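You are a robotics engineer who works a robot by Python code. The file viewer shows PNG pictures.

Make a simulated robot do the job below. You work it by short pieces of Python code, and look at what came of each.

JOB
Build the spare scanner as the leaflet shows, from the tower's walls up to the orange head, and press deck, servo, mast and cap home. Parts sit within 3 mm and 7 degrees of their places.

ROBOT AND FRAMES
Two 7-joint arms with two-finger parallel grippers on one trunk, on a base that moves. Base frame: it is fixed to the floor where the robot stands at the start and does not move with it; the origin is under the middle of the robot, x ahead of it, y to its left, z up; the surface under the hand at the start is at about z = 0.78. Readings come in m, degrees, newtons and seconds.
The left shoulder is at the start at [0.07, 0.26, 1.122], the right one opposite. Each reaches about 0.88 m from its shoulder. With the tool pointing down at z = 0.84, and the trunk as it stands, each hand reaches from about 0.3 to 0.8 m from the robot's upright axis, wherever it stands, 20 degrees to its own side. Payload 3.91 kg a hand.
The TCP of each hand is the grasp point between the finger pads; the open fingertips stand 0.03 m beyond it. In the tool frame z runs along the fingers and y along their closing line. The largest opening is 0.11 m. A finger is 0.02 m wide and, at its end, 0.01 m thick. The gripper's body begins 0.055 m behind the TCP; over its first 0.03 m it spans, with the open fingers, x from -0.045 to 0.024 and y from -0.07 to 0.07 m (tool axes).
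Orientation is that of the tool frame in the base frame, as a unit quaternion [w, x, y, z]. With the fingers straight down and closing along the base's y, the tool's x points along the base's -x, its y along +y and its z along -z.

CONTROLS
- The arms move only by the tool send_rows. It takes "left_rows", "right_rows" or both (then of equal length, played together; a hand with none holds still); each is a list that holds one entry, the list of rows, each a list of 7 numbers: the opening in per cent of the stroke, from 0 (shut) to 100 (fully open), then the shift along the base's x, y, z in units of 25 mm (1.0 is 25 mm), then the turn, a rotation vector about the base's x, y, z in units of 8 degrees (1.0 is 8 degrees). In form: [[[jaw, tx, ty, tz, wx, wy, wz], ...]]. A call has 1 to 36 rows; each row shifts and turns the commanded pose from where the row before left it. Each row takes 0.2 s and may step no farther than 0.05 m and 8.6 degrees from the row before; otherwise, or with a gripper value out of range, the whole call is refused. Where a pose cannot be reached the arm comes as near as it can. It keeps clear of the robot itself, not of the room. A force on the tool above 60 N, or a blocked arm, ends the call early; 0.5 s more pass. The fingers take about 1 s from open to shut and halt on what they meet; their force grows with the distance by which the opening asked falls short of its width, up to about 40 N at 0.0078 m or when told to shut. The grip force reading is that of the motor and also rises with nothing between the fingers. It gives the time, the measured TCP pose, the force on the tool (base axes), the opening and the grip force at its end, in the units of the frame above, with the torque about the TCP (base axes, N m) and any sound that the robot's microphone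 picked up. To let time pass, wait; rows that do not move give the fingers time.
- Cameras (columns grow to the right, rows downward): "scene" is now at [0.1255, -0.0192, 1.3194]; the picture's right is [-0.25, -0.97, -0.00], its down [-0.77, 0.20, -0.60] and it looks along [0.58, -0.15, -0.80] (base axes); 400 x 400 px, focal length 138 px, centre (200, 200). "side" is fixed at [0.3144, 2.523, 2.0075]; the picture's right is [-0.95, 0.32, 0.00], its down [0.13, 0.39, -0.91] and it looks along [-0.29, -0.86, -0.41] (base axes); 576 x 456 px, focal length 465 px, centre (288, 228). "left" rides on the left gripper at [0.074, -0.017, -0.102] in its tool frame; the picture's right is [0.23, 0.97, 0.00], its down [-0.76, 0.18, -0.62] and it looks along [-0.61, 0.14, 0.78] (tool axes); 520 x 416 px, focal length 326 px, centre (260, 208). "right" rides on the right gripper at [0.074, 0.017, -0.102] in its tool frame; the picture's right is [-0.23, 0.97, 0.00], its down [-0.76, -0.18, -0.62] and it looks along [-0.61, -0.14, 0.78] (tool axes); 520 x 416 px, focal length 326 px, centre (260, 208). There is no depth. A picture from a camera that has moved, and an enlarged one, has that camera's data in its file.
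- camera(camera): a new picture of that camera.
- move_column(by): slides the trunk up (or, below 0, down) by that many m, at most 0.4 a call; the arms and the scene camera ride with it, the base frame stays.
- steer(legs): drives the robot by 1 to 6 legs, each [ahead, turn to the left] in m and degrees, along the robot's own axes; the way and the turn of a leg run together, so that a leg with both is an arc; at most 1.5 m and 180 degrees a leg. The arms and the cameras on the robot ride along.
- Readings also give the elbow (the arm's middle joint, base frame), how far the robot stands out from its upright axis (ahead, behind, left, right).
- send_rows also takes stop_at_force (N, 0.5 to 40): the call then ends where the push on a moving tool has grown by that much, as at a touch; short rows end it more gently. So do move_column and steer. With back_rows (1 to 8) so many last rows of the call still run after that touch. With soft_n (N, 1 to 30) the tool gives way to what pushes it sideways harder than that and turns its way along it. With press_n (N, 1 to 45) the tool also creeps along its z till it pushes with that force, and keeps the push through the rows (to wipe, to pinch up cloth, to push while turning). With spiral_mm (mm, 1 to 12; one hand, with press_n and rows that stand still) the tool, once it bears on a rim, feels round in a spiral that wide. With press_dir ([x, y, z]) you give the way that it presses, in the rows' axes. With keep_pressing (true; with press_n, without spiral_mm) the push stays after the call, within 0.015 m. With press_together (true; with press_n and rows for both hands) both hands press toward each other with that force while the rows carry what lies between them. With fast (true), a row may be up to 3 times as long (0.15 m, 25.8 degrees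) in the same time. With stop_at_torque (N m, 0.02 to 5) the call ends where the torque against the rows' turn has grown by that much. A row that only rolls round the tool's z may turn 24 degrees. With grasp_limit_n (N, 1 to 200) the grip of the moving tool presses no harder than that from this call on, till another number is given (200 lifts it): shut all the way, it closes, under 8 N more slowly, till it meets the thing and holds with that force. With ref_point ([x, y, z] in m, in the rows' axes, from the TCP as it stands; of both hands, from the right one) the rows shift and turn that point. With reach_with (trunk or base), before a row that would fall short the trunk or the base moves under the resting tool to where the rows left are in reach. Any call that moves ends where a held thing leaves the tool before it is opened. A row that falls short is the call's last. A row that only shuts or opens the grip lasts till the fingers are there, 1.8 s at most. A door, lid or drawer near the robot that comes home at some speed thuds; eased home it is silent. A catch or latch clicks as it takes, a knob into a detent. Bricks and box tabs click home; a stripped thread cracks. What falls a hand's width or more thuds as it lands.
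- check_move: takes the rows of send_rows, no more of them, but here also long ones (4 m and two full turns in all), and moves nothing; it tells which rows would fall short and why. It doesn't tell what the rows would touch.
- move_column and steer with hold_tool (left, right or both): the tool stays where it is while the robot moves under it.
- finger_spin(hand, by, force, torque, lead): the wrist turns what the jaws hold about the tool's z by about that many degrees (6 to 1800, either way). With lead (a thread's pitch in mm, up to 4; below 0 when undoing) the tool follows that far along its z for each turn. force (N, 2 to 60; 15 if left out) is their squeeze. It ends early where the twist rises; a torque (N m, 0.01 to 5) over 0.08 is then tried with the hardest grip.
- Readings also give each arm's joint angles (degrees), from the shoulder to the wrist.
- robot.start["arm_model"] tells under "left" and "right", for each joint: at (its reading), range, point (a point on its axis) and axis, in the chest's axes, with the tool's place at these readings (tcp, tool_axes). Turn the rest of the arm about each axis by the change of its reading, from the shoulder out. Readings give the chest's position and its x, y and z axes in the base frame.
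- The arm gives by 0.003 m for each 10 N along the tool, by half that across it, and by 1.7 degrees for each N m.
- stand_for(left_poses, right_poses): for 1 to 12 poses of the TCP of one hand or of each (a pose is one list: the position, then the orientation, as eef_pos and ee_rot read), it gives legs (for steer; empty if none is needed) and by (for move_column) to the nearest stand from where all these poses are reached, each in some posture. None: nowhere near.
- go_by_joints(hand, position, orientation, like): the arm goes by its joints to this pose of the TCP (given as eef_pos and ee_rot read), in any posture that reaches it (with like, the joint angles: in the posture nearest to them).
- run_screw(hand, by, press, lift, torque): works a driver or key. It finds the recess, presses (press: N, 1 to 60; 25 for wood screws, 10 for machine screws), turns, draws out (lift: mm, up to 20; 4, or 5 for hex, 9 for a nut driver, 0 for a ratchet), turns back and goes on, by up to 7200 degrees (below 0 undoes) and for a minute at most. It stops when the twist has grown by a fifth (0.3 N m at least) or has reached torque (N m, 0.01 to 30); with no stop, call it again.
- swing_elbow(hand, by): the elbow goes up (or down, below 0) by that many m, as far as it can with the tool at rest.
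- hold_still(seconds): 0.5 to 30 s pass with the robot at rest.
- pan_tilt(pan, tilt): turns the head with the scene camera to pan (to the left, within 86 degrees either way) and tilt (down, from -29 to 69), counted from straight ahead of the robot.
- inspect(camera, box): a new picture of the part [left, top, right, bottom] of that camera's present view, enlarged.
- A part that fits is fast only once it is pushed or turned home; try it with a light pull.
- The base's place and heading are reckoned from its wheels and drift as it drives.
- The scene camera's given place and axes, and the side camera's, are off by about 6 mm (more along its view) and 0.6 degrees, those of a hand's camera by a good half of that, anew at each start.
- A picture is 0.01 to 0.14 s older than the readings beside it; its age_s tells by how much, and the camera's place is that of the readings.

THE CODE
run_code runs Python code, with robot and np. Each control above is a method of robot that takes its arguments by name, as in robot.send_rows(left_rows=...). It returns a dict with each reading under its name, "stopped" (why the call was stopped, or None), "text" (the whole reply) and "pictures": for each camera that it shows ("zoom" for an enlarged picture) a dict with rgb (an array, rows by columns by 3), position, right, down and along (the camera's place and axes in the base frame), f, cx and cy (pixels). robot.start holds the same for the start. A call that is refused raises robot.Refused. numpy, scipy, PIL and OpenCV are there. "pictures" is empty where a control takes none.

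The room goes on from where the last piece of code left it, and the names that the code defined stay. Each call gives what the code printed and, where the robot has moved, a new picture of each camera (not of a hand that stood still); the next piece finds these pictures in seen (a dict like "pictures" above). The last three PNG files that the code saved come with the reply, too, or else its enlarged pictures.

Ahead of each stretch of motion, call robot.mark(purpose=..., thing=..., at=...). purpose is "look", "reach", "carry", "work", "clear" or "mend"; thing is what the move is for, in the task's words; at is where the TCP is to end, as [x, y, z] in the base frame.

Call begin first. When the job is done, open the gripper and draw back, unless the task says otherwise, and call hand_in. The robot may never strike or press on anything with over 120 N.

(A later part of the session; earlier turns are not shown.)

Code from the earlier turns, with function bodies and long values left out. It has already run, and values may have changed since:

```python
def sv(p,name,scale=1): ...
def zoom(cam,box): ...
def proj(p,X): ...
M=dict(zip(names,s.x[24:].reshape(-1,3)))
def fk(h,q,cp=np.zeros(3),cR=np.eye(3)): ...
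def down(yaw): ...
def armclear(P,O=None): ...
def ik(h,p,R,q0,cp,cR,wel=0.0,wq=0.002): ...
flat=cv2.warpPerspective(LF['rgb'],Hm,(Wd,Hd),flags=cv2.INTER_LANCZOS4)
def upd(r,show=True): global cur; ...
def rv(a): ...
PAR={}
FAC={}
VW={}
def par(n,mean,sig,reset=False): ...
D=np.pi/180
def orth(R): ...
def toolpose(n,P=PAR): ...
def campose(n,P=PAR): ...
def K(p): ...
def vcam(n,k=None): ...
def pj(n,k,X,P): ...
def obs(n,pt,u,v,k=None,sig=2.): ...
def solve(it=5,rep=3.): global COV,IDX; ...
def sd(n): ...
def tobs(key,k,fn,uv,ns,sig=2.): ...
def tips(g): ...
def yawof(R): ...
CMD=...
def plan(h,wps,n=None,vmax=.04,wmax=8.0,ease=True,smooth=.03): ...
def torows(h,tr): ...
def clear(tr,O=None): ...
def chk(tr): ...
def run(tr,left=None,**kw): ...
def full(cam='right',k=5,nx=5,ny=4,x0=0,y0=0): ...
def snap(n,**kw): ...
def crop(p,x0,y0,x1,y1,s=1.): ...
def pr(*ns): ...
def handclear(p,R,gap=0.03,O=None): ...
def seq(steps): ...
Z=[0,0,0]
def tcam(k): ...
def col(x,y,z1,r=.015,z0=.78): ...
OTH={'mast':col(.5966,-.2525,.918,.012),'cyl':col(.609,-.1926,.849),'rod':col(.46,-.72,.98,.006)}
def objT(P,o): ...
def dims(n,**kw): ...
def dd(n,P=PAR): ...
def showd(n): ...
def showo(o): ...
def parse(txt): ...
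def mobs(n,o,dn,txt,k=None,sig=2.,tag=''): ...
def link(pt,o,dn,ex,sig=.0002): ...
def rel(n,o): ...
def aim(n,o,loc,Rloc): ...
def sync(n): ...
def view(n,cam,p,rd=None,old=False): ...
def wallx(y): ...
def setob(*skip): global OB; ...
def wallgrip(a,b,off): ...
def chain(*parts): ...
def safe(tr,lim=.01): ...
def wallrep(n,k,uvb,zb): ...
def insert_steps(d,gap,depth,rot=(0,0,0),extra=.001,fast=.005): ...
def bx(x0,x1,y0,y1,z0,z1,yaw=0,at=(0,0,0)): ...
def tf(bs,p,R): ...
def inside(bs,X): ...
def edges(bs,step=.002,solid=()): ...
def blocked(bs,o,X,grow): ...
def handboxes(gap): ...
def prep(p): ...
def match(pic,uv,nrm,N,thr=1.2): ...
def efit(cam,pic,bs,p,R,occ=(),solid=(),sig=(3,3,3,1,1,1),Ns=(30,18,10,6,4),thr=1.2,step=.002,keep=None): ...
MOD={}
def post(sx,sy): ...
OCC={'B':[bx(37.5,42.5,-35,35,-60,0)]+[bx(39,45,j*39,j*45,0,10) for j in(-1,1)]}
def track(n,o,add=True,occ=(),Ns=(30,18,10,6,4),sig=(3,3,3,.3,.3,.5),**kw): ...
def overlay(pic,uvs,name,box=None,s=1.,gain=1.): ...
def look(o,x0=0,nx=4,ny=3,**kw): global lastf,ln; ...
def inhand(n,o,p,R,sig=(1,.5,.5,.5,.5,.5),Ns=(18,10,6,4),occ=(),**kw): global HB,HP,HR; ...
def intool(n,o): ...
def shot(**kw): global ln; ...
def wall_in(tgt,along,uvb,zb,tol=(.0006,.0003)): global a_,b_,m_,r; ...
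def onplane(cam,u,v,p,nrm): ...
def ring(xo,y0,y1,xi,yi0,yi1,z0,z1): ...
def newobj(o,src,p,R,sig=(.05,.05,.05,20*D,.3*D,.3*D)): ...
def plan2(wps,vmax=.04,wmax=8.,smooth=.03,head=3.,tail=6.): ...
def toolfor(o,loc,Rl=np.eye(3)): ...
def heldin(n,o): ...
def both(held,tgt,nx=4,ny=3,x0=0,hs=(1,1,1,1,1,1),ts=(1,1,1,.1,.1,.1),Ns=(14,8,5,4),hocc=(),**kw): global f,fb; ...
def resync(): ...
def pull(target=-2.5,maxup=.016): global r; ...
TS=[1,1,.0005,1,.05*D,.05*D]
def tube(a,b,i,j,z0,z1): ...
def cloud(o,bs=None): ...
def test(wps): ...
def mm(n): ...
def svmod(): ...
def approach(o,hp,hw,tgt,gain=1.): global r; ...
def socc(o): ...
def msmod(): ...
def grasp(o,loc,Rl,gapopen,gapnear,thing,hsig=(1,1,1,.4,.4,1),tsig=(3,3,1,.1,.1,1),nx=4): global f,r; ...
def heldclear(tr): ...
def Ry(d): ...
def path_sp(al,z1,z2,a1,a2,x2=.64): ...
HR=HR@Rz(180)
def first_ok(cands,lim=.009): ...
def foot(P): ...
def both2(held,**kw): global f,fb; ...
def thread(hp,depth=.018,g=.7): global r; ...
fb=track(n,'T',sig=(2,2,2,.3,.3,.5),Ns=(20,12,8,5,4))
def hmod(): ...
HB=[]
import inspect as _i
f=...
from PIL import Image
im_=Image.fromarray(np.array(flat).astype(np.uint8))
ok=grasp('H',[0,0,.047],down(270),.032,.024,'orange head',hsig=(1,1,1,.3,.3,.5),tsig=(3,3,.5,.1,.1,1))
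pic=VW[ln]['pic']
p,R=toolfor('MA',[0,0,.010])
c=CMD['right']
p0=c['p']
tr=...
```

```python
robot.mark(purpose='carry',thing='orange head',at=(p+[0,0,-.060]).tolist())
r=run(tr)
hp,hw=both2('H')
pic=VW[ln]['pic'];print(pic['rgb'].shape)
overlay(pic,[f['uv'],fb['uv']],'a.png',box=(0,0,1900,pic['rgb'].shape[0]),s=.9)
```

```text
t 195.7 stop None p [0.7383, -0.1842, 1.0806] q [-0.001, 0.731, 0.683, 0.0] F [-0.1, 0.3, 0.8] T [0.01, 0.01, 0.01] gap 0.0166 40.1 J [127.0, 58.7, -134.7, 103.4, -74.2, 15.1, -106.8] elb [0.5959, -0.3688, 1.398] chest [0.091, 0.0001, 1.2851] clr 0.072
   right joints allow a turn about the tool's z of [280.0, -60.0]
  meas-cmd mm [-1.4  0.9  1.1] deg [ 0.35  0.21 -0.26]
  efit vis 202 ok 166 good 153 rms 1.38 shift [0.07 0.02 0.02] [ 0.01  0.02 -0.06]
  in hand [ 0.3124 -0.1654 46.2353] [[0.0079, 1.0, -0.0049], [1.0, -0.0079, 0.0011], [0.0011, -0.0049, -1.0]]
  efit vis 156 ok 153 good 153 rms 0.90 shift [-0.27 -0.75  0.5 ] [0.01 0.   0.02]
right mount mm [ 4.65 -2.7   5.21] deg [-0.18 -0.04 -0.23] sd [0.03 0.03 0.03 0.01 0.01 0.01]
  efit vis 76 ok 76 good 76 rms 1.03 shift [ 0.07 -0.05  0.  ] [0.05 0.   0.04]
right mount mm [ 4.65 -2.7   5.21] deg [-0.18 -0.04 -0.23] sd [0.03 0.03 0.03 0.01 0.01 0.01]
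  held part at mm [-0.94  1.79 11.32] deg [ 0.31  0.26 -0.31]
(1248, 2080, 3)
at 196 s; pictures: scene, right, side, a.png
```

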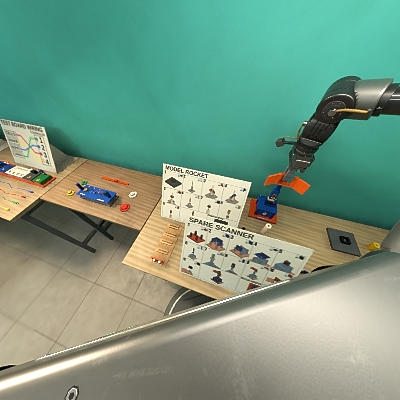

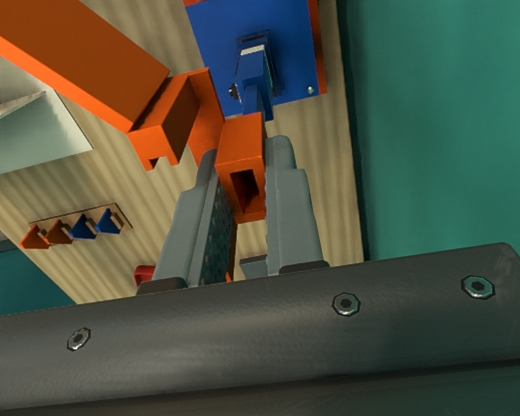

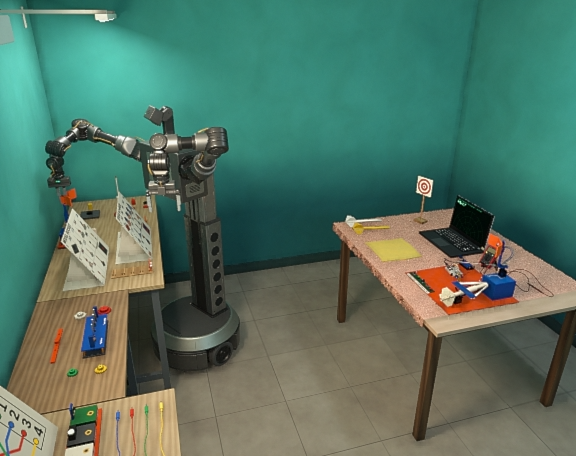

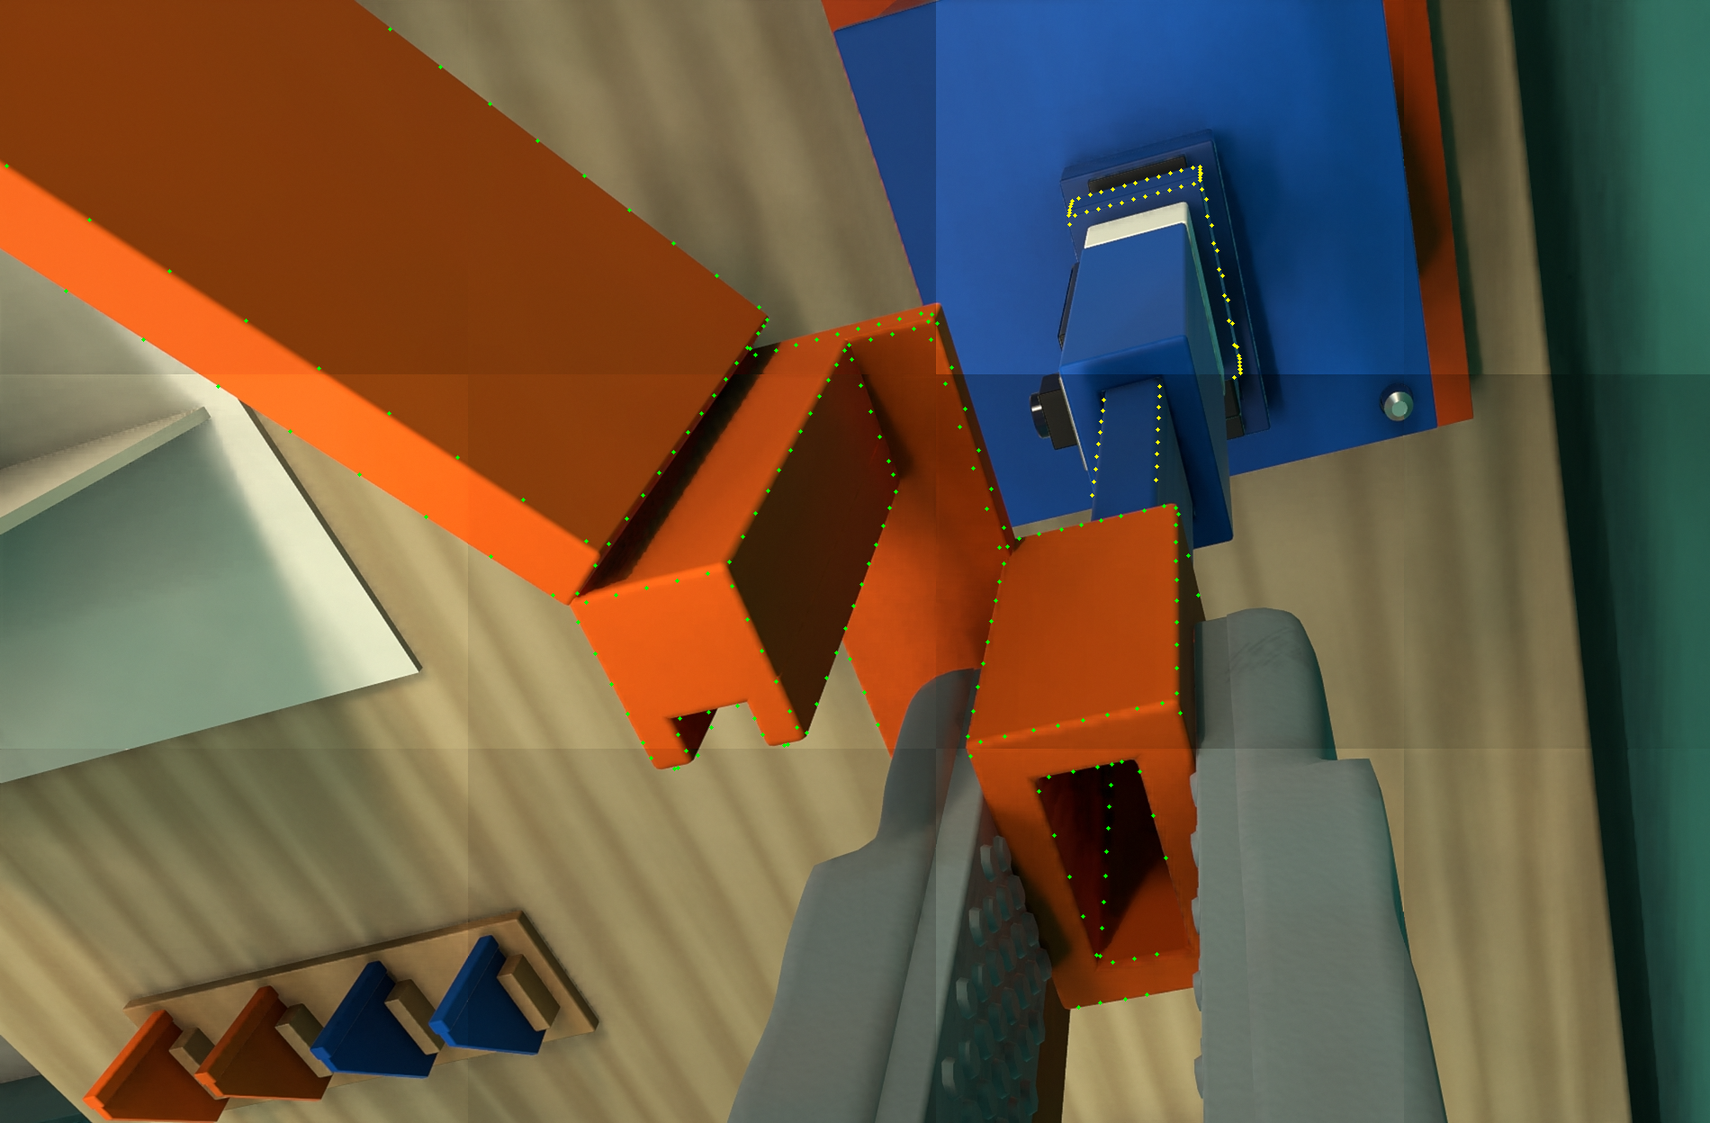

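```python
approach('MA',hp,hw,[0,0,.002],gain=.7)
hp,hw=both2('H')
Image.new('RGB',(8,8)).save('a.png')
```

```text
t 196.6 stop None p [0.7388, -0.1864, 1.0709] q [0.004, 0.728, 0.686, -0.002] F [-0.1, 0.3, -0.9] T [-0.01, 0.0, -0.01] gap 0.0166 40.3 J [125.8, 58.8, -134.9, 103.4, -73.5, 13.9, -107.2] elb [0.6008, -0.3705, 1.3941] chest [0.0907, 0.0001, 1.2851] clr 0.072
   right joints allow a turn about the tool's z of [280.0, -60.0]
  meas-cmd mm [-0.6 -1.6 -0.6] deg [-0.29 -0.04  0.33]
  efit vis 202 ok 166 good 159 rms 1.39 shift [0.03 0.01 0.01] [ 0.01  0.02 -0.02]
  in hand [ 0.3374 -0.1519 46.2473] [[0.0082, 1.0, -0.0051], [1.0, -0.0082, 0.0013], [0.0013, -0.0052, -1.0]]
  efit vis 138 ok 136 good 135 rms 1.02 shift [ 0.22 -0.99 -0.37] [0.01 0.01 0.02]
right mount mm [ 4.65 -2.7   5.2 ] deg [-0.18 -0.04 -0.23] sd [0.03 0.03 0.03 0.01 0.01 0.01]
  efit vis 76 ok 76 good 76 rms 1.16 shift [-0.14  0.09 -0.02] [ 0.02 -0.04  0.08]
right mount mm [ 4.65 -2.7   5.2 ] deg [-0.18 -0.04 -0.23] sd [0.03 0.03 0.03 0.01 0.01 0.01]
  held part at mm [-0.6  -0.82  1.3 ] deg [-0.16  0.06  0.22]
at 197 s; pictures: scene, right, side, a.png
```

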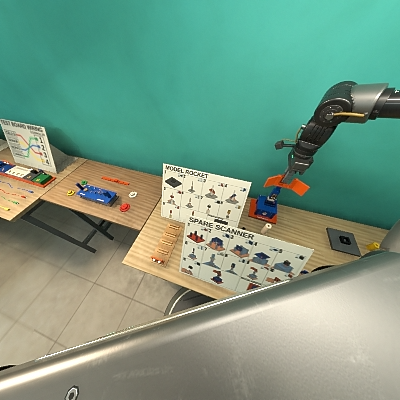

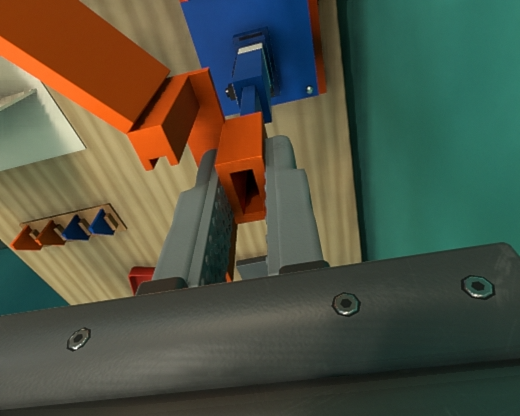

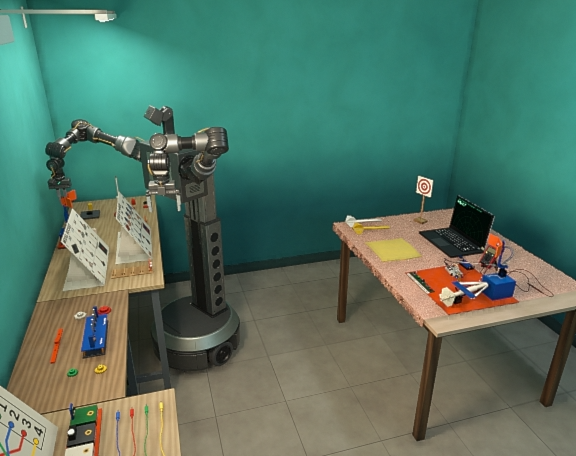

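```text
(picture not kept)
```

```python
qa,Qa=objT(PAR,'MA')
thread(hp,depth=.016,g=.85)
hp,hw=both2('H')
Image.new('RGB',(8,8)).save('a.png')
```

```text
t 198.8 stop None p [0.7395, -0.1851, 1.054] q [0.005, 0.728, 0.686, -0.003] F [0.4, -1.0, -0.3] T [-0.02, -0.02, -0.01] gap 0.0166 40.0 J [123.3, 58.8, -134.9, 103.1, -71.6, 12.4, -107.1] elb [0.603, -0.3678, 1.3861] chest [0.091, 0.0001, 1.2851] clr 0.071
   right joints allow a turn about the tool's z of [280.0, -60.0]
  meas-cmd mm [-0.1  0.2  0.4] deg [-0.23 -0.03  0.05]
  efit vis 202 ok 170 good 157 rms 1.36 shift [ 0.01 -0.01  0.01] [ 0.    0.01 -0.01]
  in hand [ 0.3515 -0.1574 46.2547] [[0.0084, 1.0, -0.0053], [1.0, -0.0084, 0.0014], [0.0013, -0.0053, -1.0]]
  efit vis 146 ok 144 good 142 rms 0.94 shift [ 0.05 -1.72  0.23] [0.   0.   0.02]
right mount mm [ 4.65 -2.7   5.2 ] deg [-0.18 -0.04 -0.23] sd [0.03 0.03 0.03 0.01 0.01 0.01]
  efit vis 66 ok 66 good 65 rms 0.98 shift [ 0.06 -0.   -0.  ] [ 0.03 -0.01  0.04]
right mount mm [ 4.65 -2.7   5.2 ] deg [-0.18 -0.04 -0.23] sd [0.03 0.03 0.03 0.01 0.01 0.01]
  held part at mm [  0.49   0.59 -15.4 ] deg [-0.22  0.11  0.19]
at 199 s; pictures: scene, right, side, a.png
```

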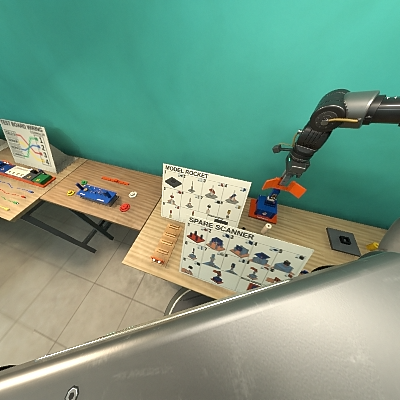

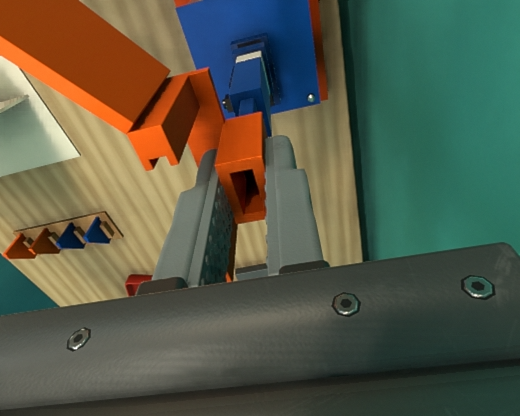

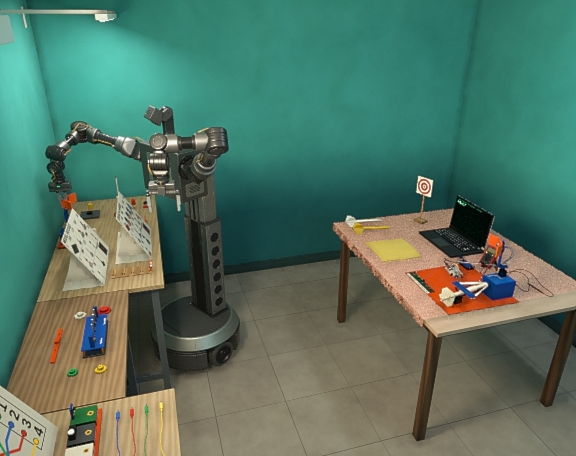

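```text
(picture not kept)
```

```python
tr=seq([(Qa@[-.0003,-.0004,-.004],None)]+[([0,0,-.005],None)]*5+[([0,0,-.003],None),([0,0,-.0015],None)]+[([0,0,-.001],None)]*4)
r=run(tr,stop_at_force=5)
hp,hw=both2('H')
pic=VW[ln]['pic']
overlay(pic,[f['uv'],fb['uv']],'a.png',box=(400,0,1900,pic['rgb'].shape[0]),s=.8)
z=zoom('scene',[245,150,325,230]);Image.fromarray(np.array(z['rgb']).astype(np.uint8)).resize((800,800)).save('b.png')
```

```text
t 201.7 stop stopped in row 12 (right hand): the force on the tool changed by as much as was asked; the commanded pose now lies on the row's line, as far along as the tool got p [0.7392, -0.1847, 1.0198] q [0.004, 0.728, 0.686, -0.002] F [-0.2, -0.1, 0.6] T [-0.01, -0.05, -0.03] gap 0.0166 40.2 J [116.0, 60.1, -130.7, 102.2, -70.4, 8.4, -107.7] elb [0.6067, -0.3673, 1.3594] chest [0.0912, -0.0002, 1.2863] clr 0.071
   right joints allow a turn about the tool's z of [280.0, -60.0]
   stopped in row 12 (right hand) the force on the tool changed by as much as was asked; the commanded pose now lies on the row's line, as far along as the tool got
  meas-cmd mm [-0.7  0.4  3.2] deg [-0.02 -0.08  0.06]
  STOPPED, command reset
  efit vis 201 ok 156 good 148 rms 1.37 shift [0.02 0.01 0.01] [ 0.01  0.   -0.02]
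  in hand [ 0.3682 -0.1457 46.2616] [[0.0088, 0.9999, -0.0053], [1.0, -0.0088, 0.0015], [0.0015, -0.0054, -1.0]]
  efit vis 172 ok 170 good 167 rms 0.88 shift [-0.52  0.43 -0.82] [ 0.01  0.   -0.01]
right mount mm [ 4.65 -2.7   5.2 ] deg [-0.18 -0.04 -0.23] sd [0.03 0.03 0.03 0.01 0.01 0.01]
  efit vis 81 ok 81 good 77 rms 0.97 shift [ 0.04 -0.02  0.07] [ 0.02 -0.    0.03]
right mount mm [ 4.65 -2.7   5.2 ] deg [-0.18 -0.04 -0.23] sd [0.03 0.03 0.03 0.01 0.01 0.01]
  held part at mm [ -0.24   0.35 -49.16] deg [-0.18  0.05  0.2 ]
at 202 s; pictures: scene, right, side, a.png, b.png
```

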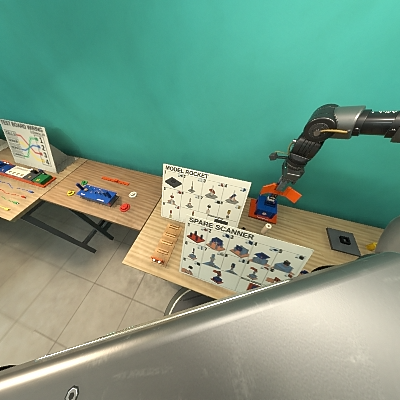

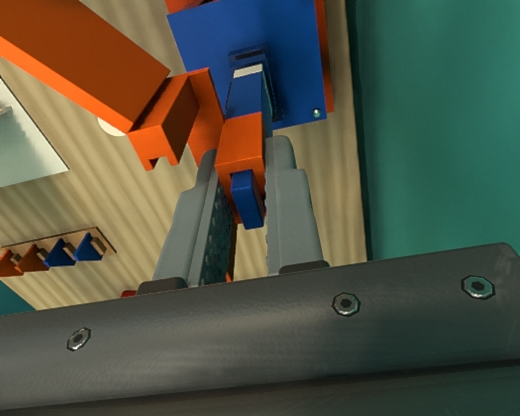

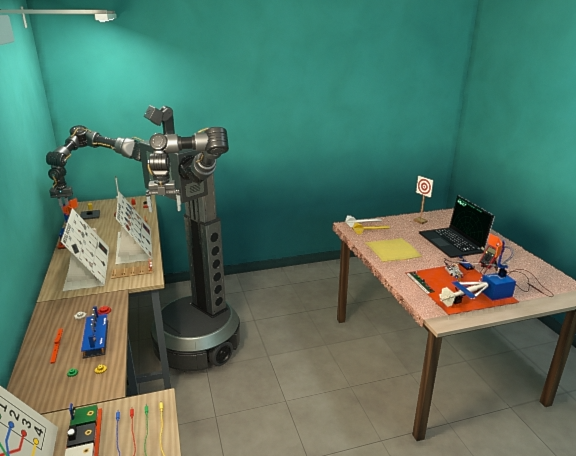

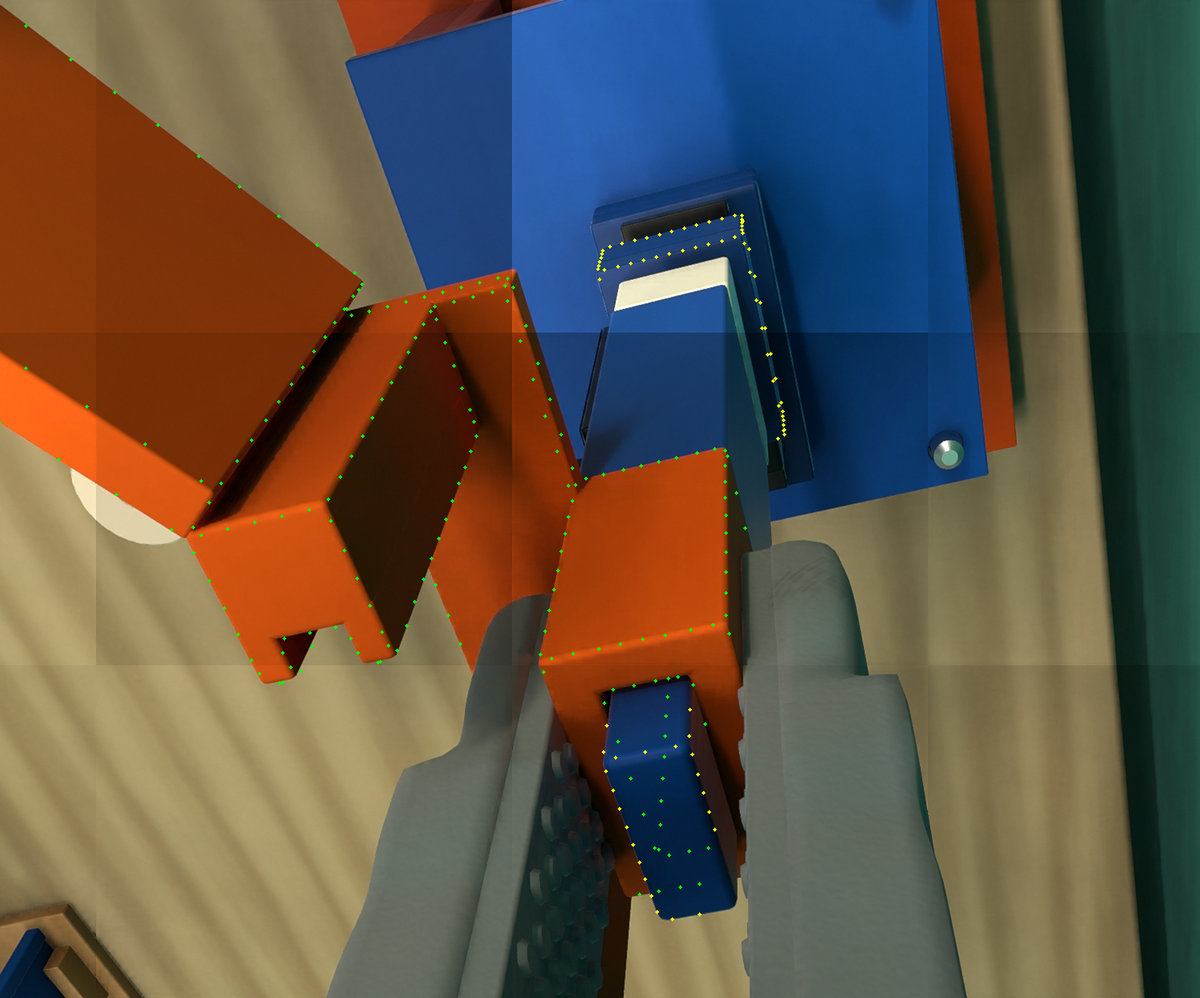

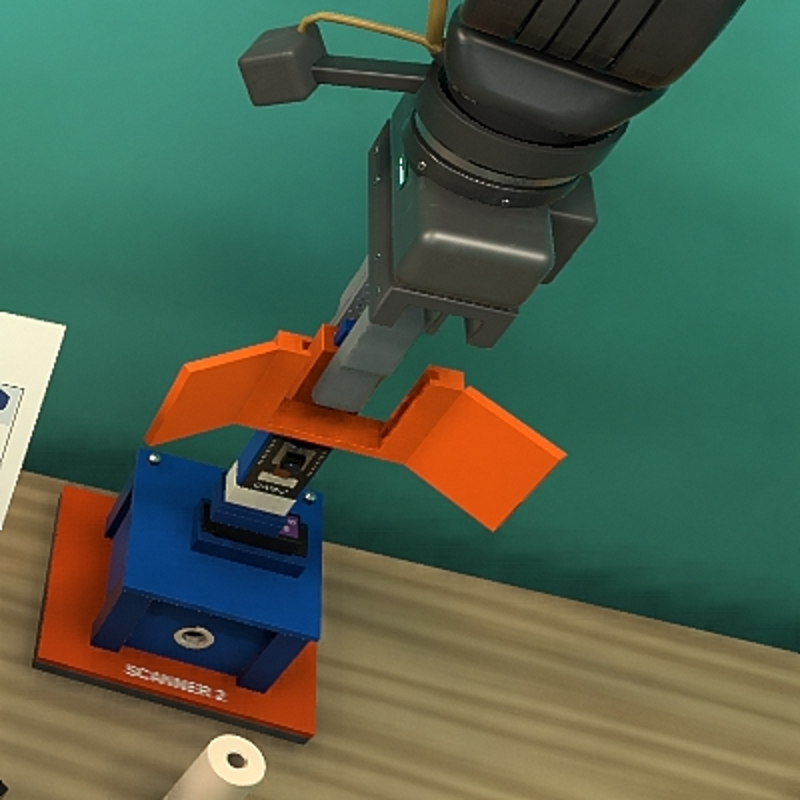

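```python
cS=(M['sensl']+M['sensr'])/2
for n_ in VW:
    v_=VW[n_]
    if 'pic' not in v_ or v_['pic'] is None: continue
    try:
        pic=v_['pic'];cam=vcam(n_,K(pic));u=proj(cam,cS+[0,0,-.02]);h_,w_=pic['rgb'].shape[:2]
        dist=np.linalg.norm(cam['position']-cS)
        if 0<u[0]<w_ and 0<u[1]<h_ and dist<.45:print(n_,np.round(u),round(dist,3),np.round(cam['position'],3),pic['rgb'].shape)
    except Exception as e:print(n_,e)
```

```text
l0 [460.  34.] 0.425 [0.3   0.06  1.193] (416, 520, 3)
r3 [2384.    3.] 0.334 [0.477 0.208 1.116] (1664, 2600, 3)
r15 [1734.  581.] 0.136 [0.341 0.216 0.948] (1664, 2600, 3)
r16 [1745.  584.] 0.136 [0.342 0.216 0.947] (1248, 2080, 3)
r22 [2263.  458.] 0.153 [0.387 0.214 0.95 ] (1664, 2600, 3)
at 202 s; pictures: none, as the robot has not moved
```

```python
cA=crop(VW['r15']['pic'],1200,0,2300,1100,1.2);cB=crop(VW['r22']['pic'],1600,0,2600,1000,1.3)
sv(cA,'a.png');sv(cB,'b.png')
up=CMD['right']['p']+[0,0,.08]
for y in (268.5,88.5):
    mid=(267+y)/2
    print(y,test([(up,267),((.62,-.11,1.11),(267*3+y)/4),((.56,.10,1.11),mid),((.47,.27,1.05),(267+3*y)/4),((.34,.285,.95),y),((.32,.282,.89),y),((.32,.282,.85),y)]))
```

```text
268.5 every row is in reach
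88.5 every row is in reach
at 202 s; pictures: scene, side, a.png, b.png
```

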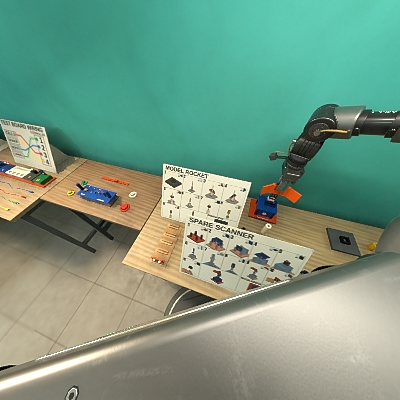

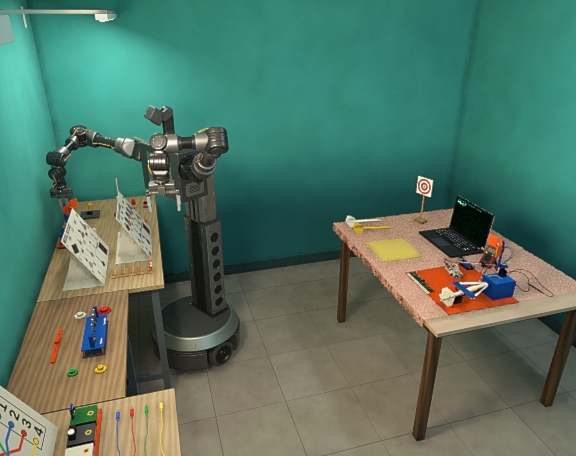

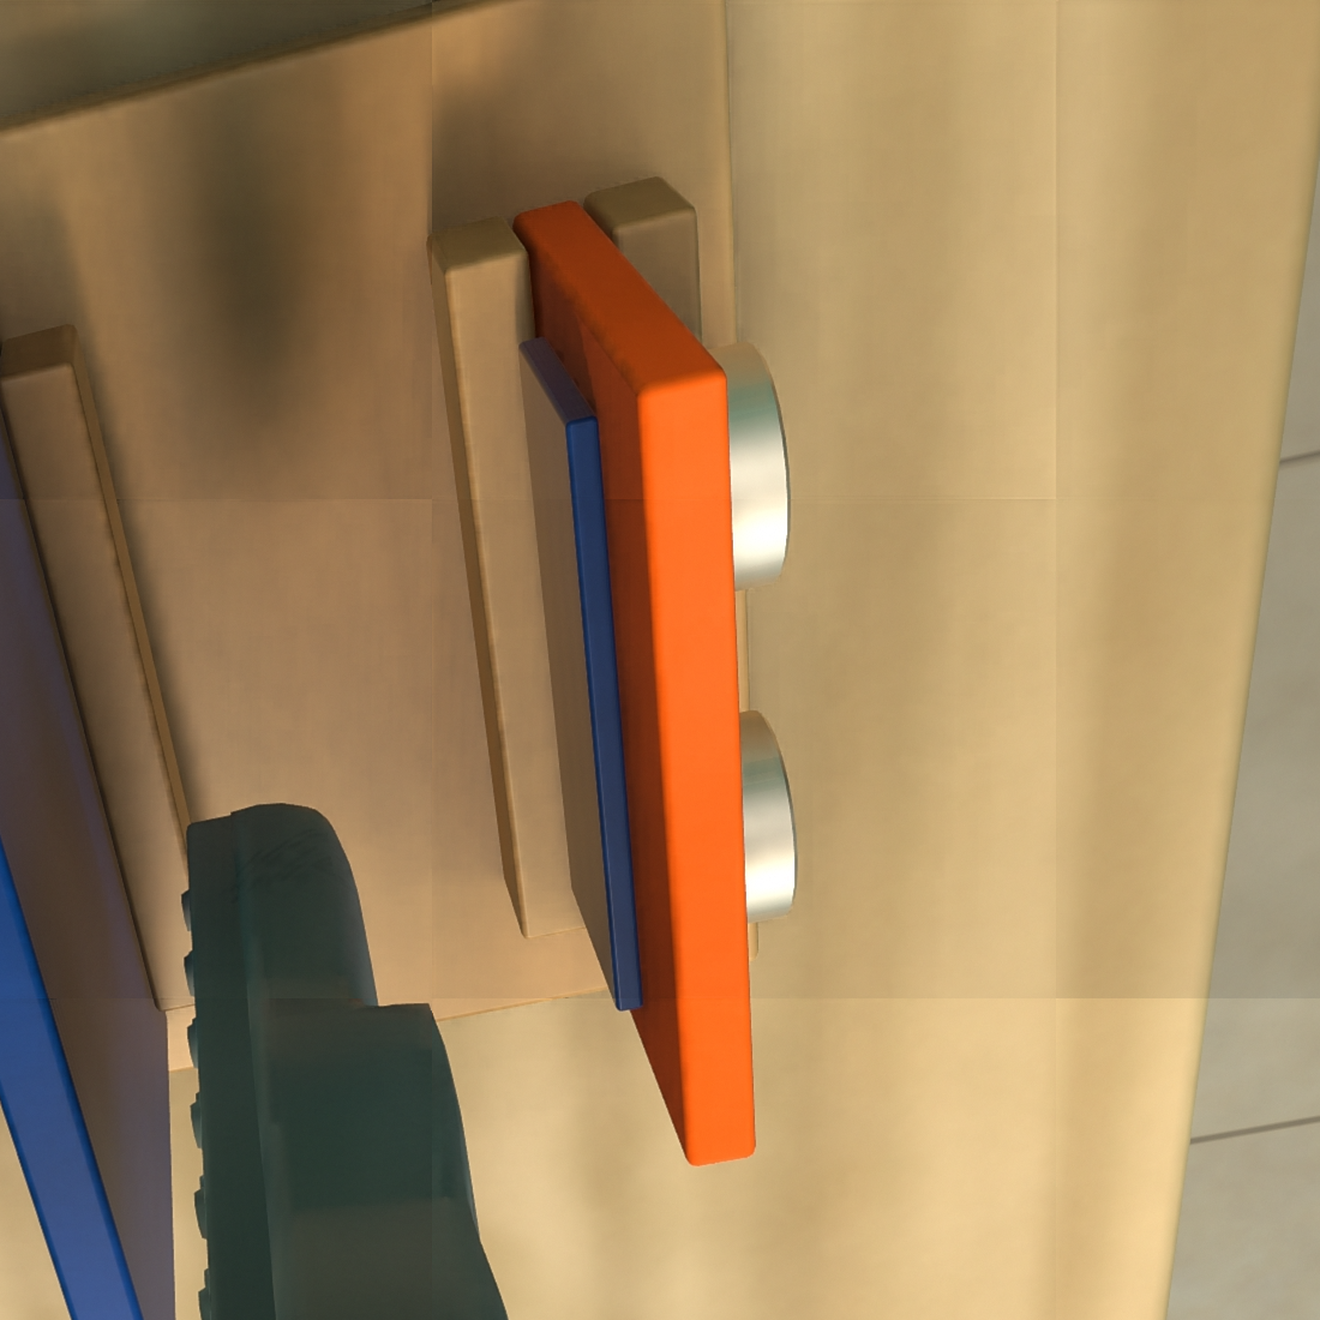

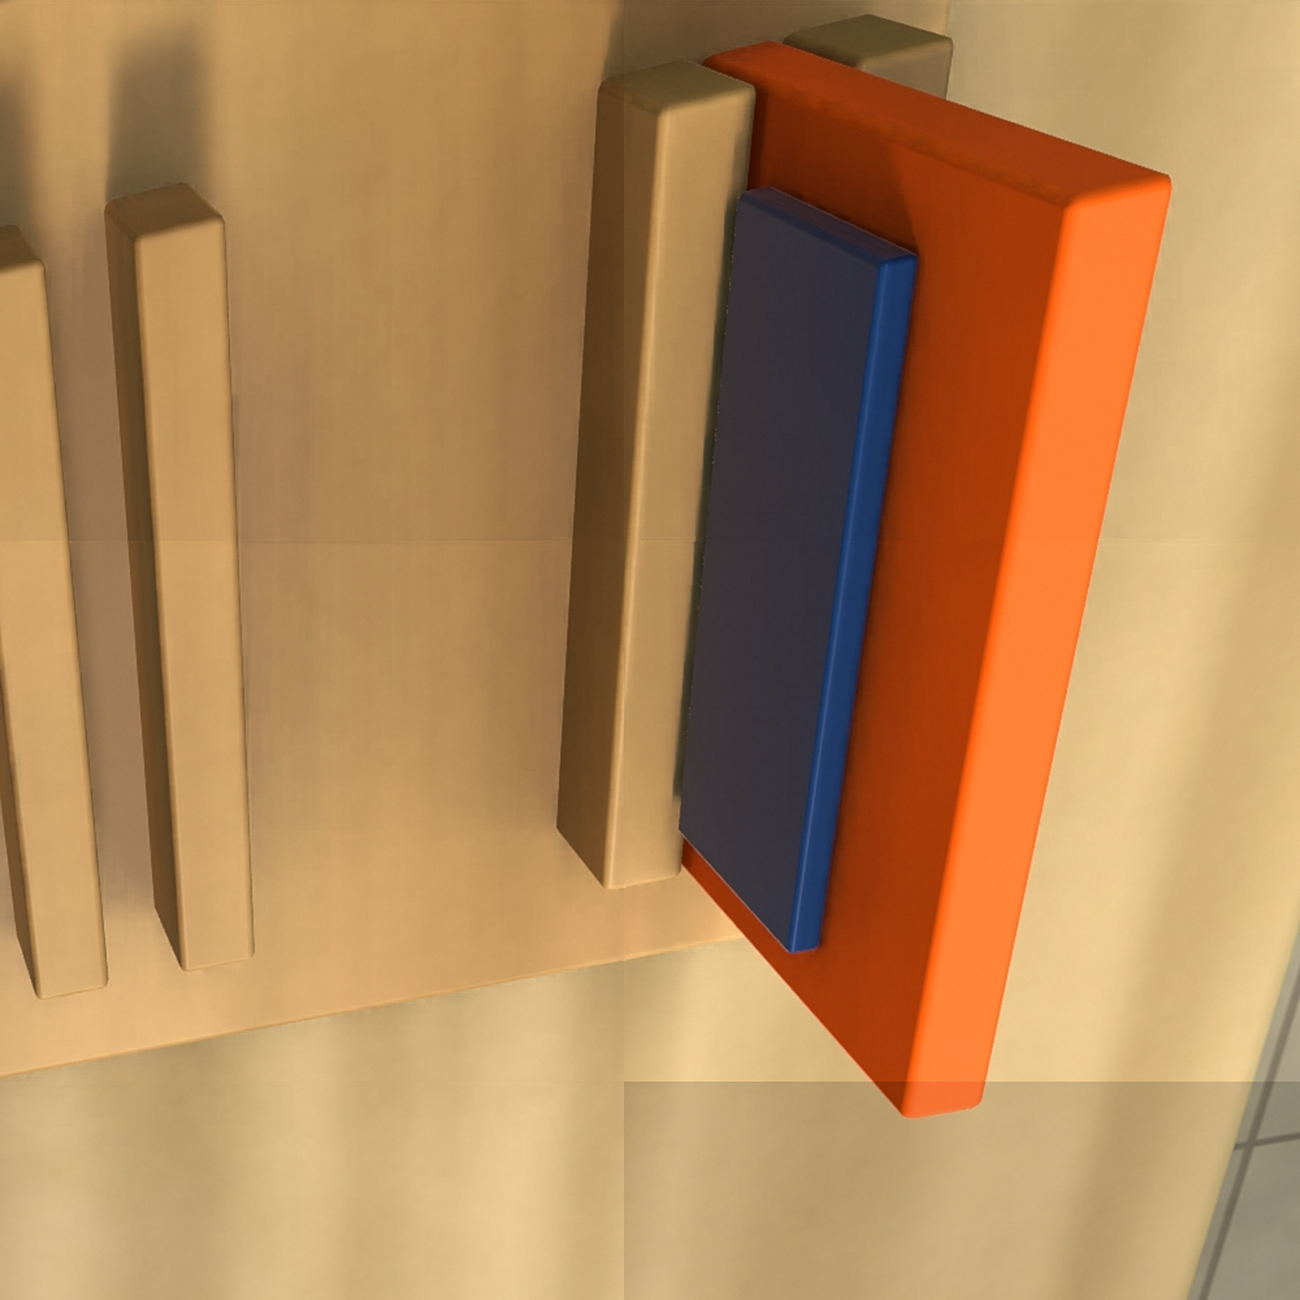

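```python
print([k_ for k_ in PAR if not k_.startswith('v_')])
par('EY',[cS[0],cS[1],cS[2],-1.5*D,0,0],TS)
dims('dEY',t=(2.5,.3),w=(27.8,1),h=(46.5,2),bt=(4.5,1),bw=(22,3),b0=(13,5),b1=(33,5))
mobs('r15','EY','dEY','t,-w,0:640,392;-t,-w,0:726,371;t,w,0:690,1167;-t,w,0:756,1156;t,-w,-h:513,215;-t,-w,-h:574,199;bt,-bw,-b0:567,423;t,-bw,-b0:597,416;bt,bw,-b0:617,1011;t,bw,-b0:642,1007;bt,-bw,-b1:519,342;bt,bw,-b1:572,887',K(cA))
mobs('r22','EY','dEY','t,-w,0:1064,209;-t,-w,0:1172,177;t,w,0:902,1119;-t,w,0:981,1106;t,-w,-h:704,58;-t,-w,-h:775,39;bt,-bw,-b0:879,263;t,-bw,-b0:918,253;bt,bw,-b0:789,953;t,bw,-b0:819,948;bt,-bw,-b1:741,194;bt,bw,-b1:679,830',K(cB))
solve();showo('EY');showd('dEY')
for k_ in [('r15','EY'),('r22','EY')]:print(np.round(FAC[k_][0](PAR),1).tolist())
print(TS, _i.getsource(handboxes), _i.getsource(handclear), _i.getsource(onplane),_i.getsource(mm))
```

```text
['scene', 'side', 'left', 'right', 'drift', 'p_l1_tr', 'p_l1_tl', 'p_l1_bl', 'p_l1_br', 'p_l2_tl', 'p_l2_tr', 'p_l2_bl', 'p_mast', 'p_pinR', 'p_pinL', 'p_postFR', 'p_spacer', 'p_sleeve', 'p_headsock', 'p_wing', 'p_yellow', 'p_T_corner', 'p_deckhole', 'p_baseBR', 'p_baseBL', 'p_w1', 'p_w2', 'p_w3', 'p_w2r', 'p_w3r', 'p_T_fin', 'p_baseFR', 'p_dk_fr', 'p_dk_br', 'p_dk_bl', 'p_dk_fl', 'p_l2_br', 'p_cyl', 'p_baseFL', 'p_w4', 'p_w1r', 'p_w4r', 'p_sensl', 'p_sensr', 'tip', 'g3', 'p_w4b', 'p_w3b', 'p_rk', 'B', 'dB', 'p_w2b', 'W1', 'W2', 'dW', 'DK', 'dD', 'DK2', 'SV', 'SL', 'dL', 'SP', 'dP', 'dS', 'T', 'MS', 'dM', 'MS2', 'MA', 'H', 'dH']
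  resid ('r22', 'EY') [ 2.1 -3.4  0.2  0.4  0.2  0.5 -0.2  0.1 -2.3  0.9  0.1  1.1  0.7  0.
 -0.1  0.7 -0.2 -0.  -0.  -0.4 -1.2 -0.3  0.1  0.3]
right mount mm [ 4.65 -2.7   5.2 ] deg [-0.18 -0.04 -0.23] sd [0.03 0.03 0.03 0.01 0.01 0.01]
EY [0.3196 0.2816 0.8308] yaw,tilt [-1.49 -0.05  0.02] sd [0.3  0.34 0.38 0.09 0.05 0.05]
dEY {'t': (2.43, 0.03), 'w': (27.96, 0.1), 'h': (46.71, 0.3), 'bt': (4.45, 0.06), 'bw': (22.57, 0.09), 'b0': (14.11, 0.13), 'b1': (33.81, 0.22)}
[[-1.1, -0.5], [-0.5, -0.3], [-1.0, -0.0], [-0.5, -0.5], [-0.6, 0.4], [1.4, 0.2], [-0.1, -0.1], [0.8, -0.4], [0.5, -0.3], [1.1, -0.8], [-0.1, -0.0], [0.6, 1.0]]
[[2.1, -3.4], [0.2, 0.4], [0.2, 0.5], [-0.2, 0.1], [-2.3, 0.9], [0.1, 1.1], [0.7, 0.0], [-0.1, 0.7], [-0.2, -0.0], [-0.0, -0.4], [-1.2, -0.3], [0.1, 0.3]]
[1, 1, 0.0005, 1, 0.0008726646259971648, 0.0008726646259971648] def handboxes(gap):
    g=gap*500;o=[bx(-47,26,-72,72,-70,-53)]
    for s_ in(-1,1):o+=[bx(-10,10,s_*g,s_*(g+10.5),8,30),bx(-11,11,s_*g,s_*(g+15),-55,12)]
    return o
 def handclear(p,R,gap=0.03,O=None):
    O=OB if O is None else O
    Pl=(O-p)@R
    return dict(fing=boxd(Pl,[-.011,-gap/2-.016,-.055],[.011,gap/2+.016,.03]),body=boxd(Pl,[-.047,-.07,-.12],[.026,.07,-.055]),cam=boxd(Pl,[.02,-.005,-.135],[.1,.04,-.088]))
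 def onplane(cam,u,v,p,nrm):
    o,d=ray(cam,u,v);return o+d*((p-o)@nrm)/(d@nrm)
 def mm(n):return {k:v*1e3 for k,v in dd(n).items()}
at 202 s; pictures: none, as the robot has not moved
```

```python
print('tip',PAR['tip'])
e_=mm('dEY');MOD['EY']=[bx(-e_['t'],e_['t'],-e_['w'],e_['w'],-e_['h'],0),bx(e_['t']-.5,e_['bt'],-e_['bw'],e_['bw'],-e_['b1'],-e_['b0'])]
OCC['EY']=[bx(-9.5,-2.4,4.5,21.5,-32.5,-15),bx(-9.5,-2.4,-21.5,-4.5,-32.5,-15),bx(2.5,9.5,-28,28,-47,-36),bx(-9.5,-2.5,-28,28,-47,-36)]
# head on the mast as an object
pt_,Rt_=toolpose(ln);newobj('HM','H',pt_+Rt_@HP+[0,0,-.0004],Rt_@HR,sig=(.002,.002,.001,3*D,1.5*D,1.5*D));showo('HM')
HELD=None;keepHB=HB;HB=[]
OTH['head']=cloud('HM');setob()
qe,Qe=objT(PAR,'EY');Re=Qe@down(270);hov=qe+[0,0,.052]
p0=CMD['right']['p']
def mk(w):return lambda:chain(lambda:seq([(Z,.024),(Z,.027)]),lambda:plan2(w,tail=5,smooth=.02))
c1=[(p0+[0,0,.05],None,.027),(p0+[-.025,.02,.09],None,.027),((.58,.0,1.12),Re,.027),((.43,.19,1.11),Re,.027),((.345,.275,1.02),Re,.026),(hov+[0,0,.04],Re,.024),(hov,Re,.024)]
c2=[(p0+[0,0,.05],None,.027),(p0+[-.03,.015,.085],None,.027),((.60,-.08,1.10),Re,.027),((.56,.12,1.08),Re,.027),((.52,.27,1.02),Re,.027),((.40,.29,.96),Re,.026),(hov+[0.005,0,.03],Re,.024),(hov,Re,.024)]
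for c_ in(c1,c2):
    tr=mk(c_)();print(safe(tr));print([round(min(handclear(t[0],t[1],t[2]*.0011).values()),3) for t in tr])
```

```text
tip [0.0098 0.0298]
Traceback (most recent call last):
  File "code106", line 5, in <module>
    pt_,Rt_=toolpose(ln);newobj('HM','H',pt_+Rt_@HP+[0,0,-.0004],Rt_@HR,sig=(.002,.002,.001,3*D,1.5*D,1.5*D));showo('HM')
                                                                                                              ~~~~~^^^^^^
  File "code23", line 9, in showo
    def showo(o):x=PAR[o];print(o,x[:3].round(5),'yaw,tilt',(x[3:]/D).round(2),'sd',(sd(o)*np.r_[[1e3]*3,[1/D]*3]).round(2))
                                                                                     ~~^^^
  File "code14", line 71, in sd
    def sd(n):return np.sqrt(np.diag(COV)[IDX[n]])
                                          ~~~^^^
KeyError: 'HM'
at 202 s; pictures: none, as the robot has not moved
```

```python
HELD=None;keepHB=HB;HB=[]
OTH['head']=cloud('HM');setob()
qe,Qe=objT(PAR,'EY');Re=Qe@down(270);hov=qe+[0,0,.052]
p0=CMD['right']['p']
def mk(w):return lambda:chain(lambda:seq([(Z,.024),(Z,.027)]),lambda:plan2(w,tail=5,smooth=.02))
c1=[(p0+[0,0,.05],None,.027),(p0+[-.025,.02,.09],None,.027),((.58,.0,1.12),Re,.027),((.43,.19,1.11),Re,.027),((.345,.275,1.02),Re,.026),(hov+[0,0,.04],Re,.024),(hov,Re,.024)]
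c2=[(p0+[0,0,.05],None,.027),(p0+[-.03,.015,.085],None,.027),((.60,-.08,1.10),Re,.027),((.56,.12,1.08),Re,.027),((.52,.27,1.02),Re,.027),((.40,.29,.96),Re,.026),(hov+[0.005,0,.03],Re,.024),(hov,Re,.024)]
for c_ in(c1,c2):
    tr=mk(c_)();print(safe(tr));print([round(min(handclear(t[0],t[1],t[2]*.0011).values()),3) for t in tr])
    print(np.round([t[0]-p0 for t in tr[:8]],4).tolist())
```

```text
27 rows {'fing': (0.0, [0.74, -0.18, 1.02]), 'body': (0.044, [0.74, -0.18, 1.02]), 'cam': (0.072, [0.74, -0.18, 1.02])} every row is in reach
False
[np.float64(0.0), np.float64(0.0), np.float64(0.0), np.float64(0.0), np.float64(0.031), np.float64(0.054), np.float64(0.058), np.float64(0.056), np.float64(0.047), np.float64(0.062), np.float64(0.084), np.float64(0.091), np.float64(0.069), np.float64(0.05), np.float64(0.041), np.float64(0.039), np.float64(0.036), np.float64(0.035), np.float64(0.057), np.float64(0.068), np.float64(0.074), np.float64(0.072), np.float64(0.068), np.float64(0.065), np.float64(0.063), np.float64(0.062), np.float64(0.062)]
[[0.0, 0.0, 0.0], [0.0, 0.0, 0.0], [0.0, 0.0, 0.0093], [-0.0, 0.0, 0.0317], [-0.0093, 0.0075, 0.0648], [-0.0313, 0.028, 0.0893], [-0.0564, 0.0585, 0.0923], [-0.0815, 0.0892, 0.0941]]
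28 rows {'fing': (0.0, [0.74, -0.18, 1.02]), 'body': (0.044, [0.74, -0.18, 1.02]), 'cam': (0.072, [0.74, -0.18, 1.02])} every row is in reach
False
[np.float64(0.0), np.float64(0.0), np.float64(0.0), np.float64(0.0), np.float64(0.029), np.float64(0.049), np.float64(0.048), np.float64(0.05), np.float64(0.057), np.float64(0.06), np.float64(0.066), np.float64(0.072), np.float64(0.077), np.float64(0.083), np.float64(0.074), np.float64(0.064), np.float64(0.058), np.float64(0.051), np.float64(0.061), np.float64(0.062), np.float64(0.066), np.float64(0.07), np.float64(0.07), np.float64(0.066), np.float64(0.064), np.float64(0.063), np.float64(0.062), np.float64(0.062)]
[[0.0, 0.0, 0.0], [0.0, 0.0, 0.0], [0.0, 0.0, 0.009], [-0.0, 0.0, 0.0308], [-0.0109, 0.0055, 0.0626], [-0.0377, 0.0216, 0.0834], [-0.0676, 0.0459, 0.0832], [-0.0974, 0.0703, 0.0817]]
at 202 s; pictures: scene, side
```

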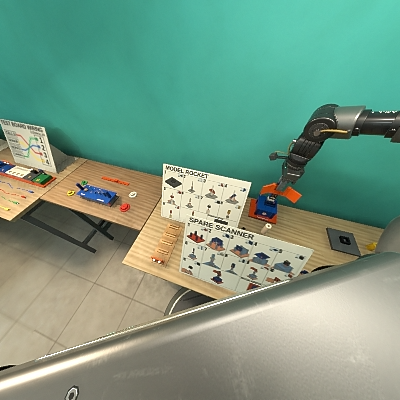

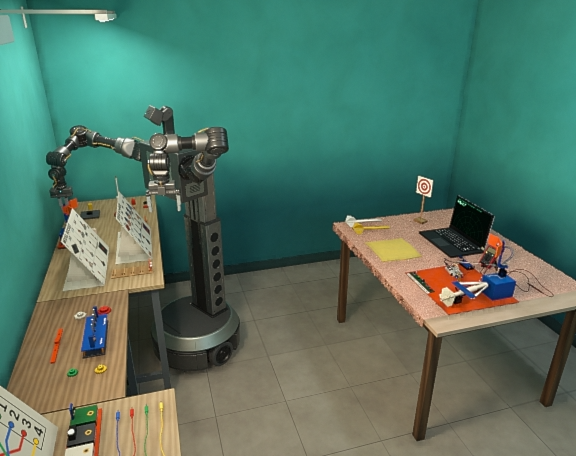

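```python
def armpath(tr,q=None):
    q=np.array(cur['right_joint angles']) if q is None else q;cp=np.array(cur['chest position']);cR=np.array(cur['chest axes']).T;o=[]
    for t in tr:
        q,e=ik('right',t[0],t[1],q,cp,cR);P_=fk('right',q,cp,cR)[0];o.append(round(float(min(armclear(P_).values())),3))
    print('arm clearance',o,'q',q.round(0),'err',round(e,2));return min(o)
tr=mk(c1)()
if armpath(tr)>.03:
    robot.mark(purpose='clear',thing='orange head',at=tr[4][0].tolist())
    r=run(tr[:2])
    robot.mark(purpose='reach',thing='orange sensor plate',at=(qe+[0,0,.021]).tolist())
    r=run(tr[2:])
    look('EY',nx=4,sig=(3,3,1.5,.1,.1,.5),Ns=(40,24,12,6,4));print(rel(ln,'EY')[0]*1e3)
    overlay(VW[ln]['pic'],[lastf[0]['uv']],'a.png',box=(400,0,1700,1248),s=1)
```

```text
arm clearance [0.07, 0.07, 0.07, 0.07, 0.08, 0.102, 0.128, 0.154, 0.169, 0.177, 0.177, 0.18, 0.18, 0.17, 0.163, 0.159, 0.158, 0.147, 0.138, 0.137, 0.14, 0.132, 0.124, 0.113, 0.095, 0.084, 0.081] q [  74.  -21. -102.   84.  -82.  -14.  -44.] err 2.46
t 202.8 stop None p [0.7384, -0.1851, 1.0192] q [0.004, 0.728, 0.686, -0.002] F [-0.4, 0.5, 1.1] T [-0.01, -0.02, 0.01] gap 0.0268 0.0 J [116.0, 60.1, -130.7, 102.4, -70.4, 8.3, -107.6] elb [0.6093, -0.3686, 1.3607] chest [0.0914, -0.0003, 1.2864] clr 0.072
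   left_mean force [-0.14, -0.15, -0.24]
   right_mean force [-0.24, -0.25, 0.41]
   right joints allow a turn about the tool's z of [280.0, -60.0]
  meas-cmd mm [-1.1 -0.2 -1.1] deg [-0.06 -0.01  0.07]
t 208.1 stop None p [0.3188, 0.2811, 0.8825] q [-0.002, 0.718, 0.696, 0.0] F [0.0, 0.0, 0.6] T [0.01, 0.0, 0.02] gap 0.0235 0.1 J [80.5, -23.4, -110.5, 85.5, -72.5, -7.3, -39.2] elb [0.4813, 0.1262, 1.224] chest [0.0913, 0.0002, 1.2865] clr 0.104
   right joints allow a turn about the tool's z of [210.0, -130.0]
  meas-cmd mm [-0.8 -0.5 -0.3] deg [ 0.21  0.14 -0.3 ]
  efit vis 91 ok 91 good 90 rms 0.72 shift [-0.77 -1.27  0.38] [-0.01 -0.04 -0.26]
  resid ('r22', 'EY') [ 2.5 -3.6  0.5  0.4  0.1  0.3 -0.5 -0.  -2.3  1.   0.1  1.2  0.9 -0.
  0.2  0.7 -0.3 -0.1 -0.2 -0.5 -1.1 -0.3 -0.1  0.3]
right mount mm [ 4.65 -2.7   5.2 ] deg [-0.18 -0.04 -0.23] sd [0.03 0.03 0.03 0.01 0.01 0.01]
  view r73 reading error mm [-0.77 -0.94  0.25]
[-0.1721  0.3663 50.725 ]
at 208 s; pictures: scene, right, side, a.png
```

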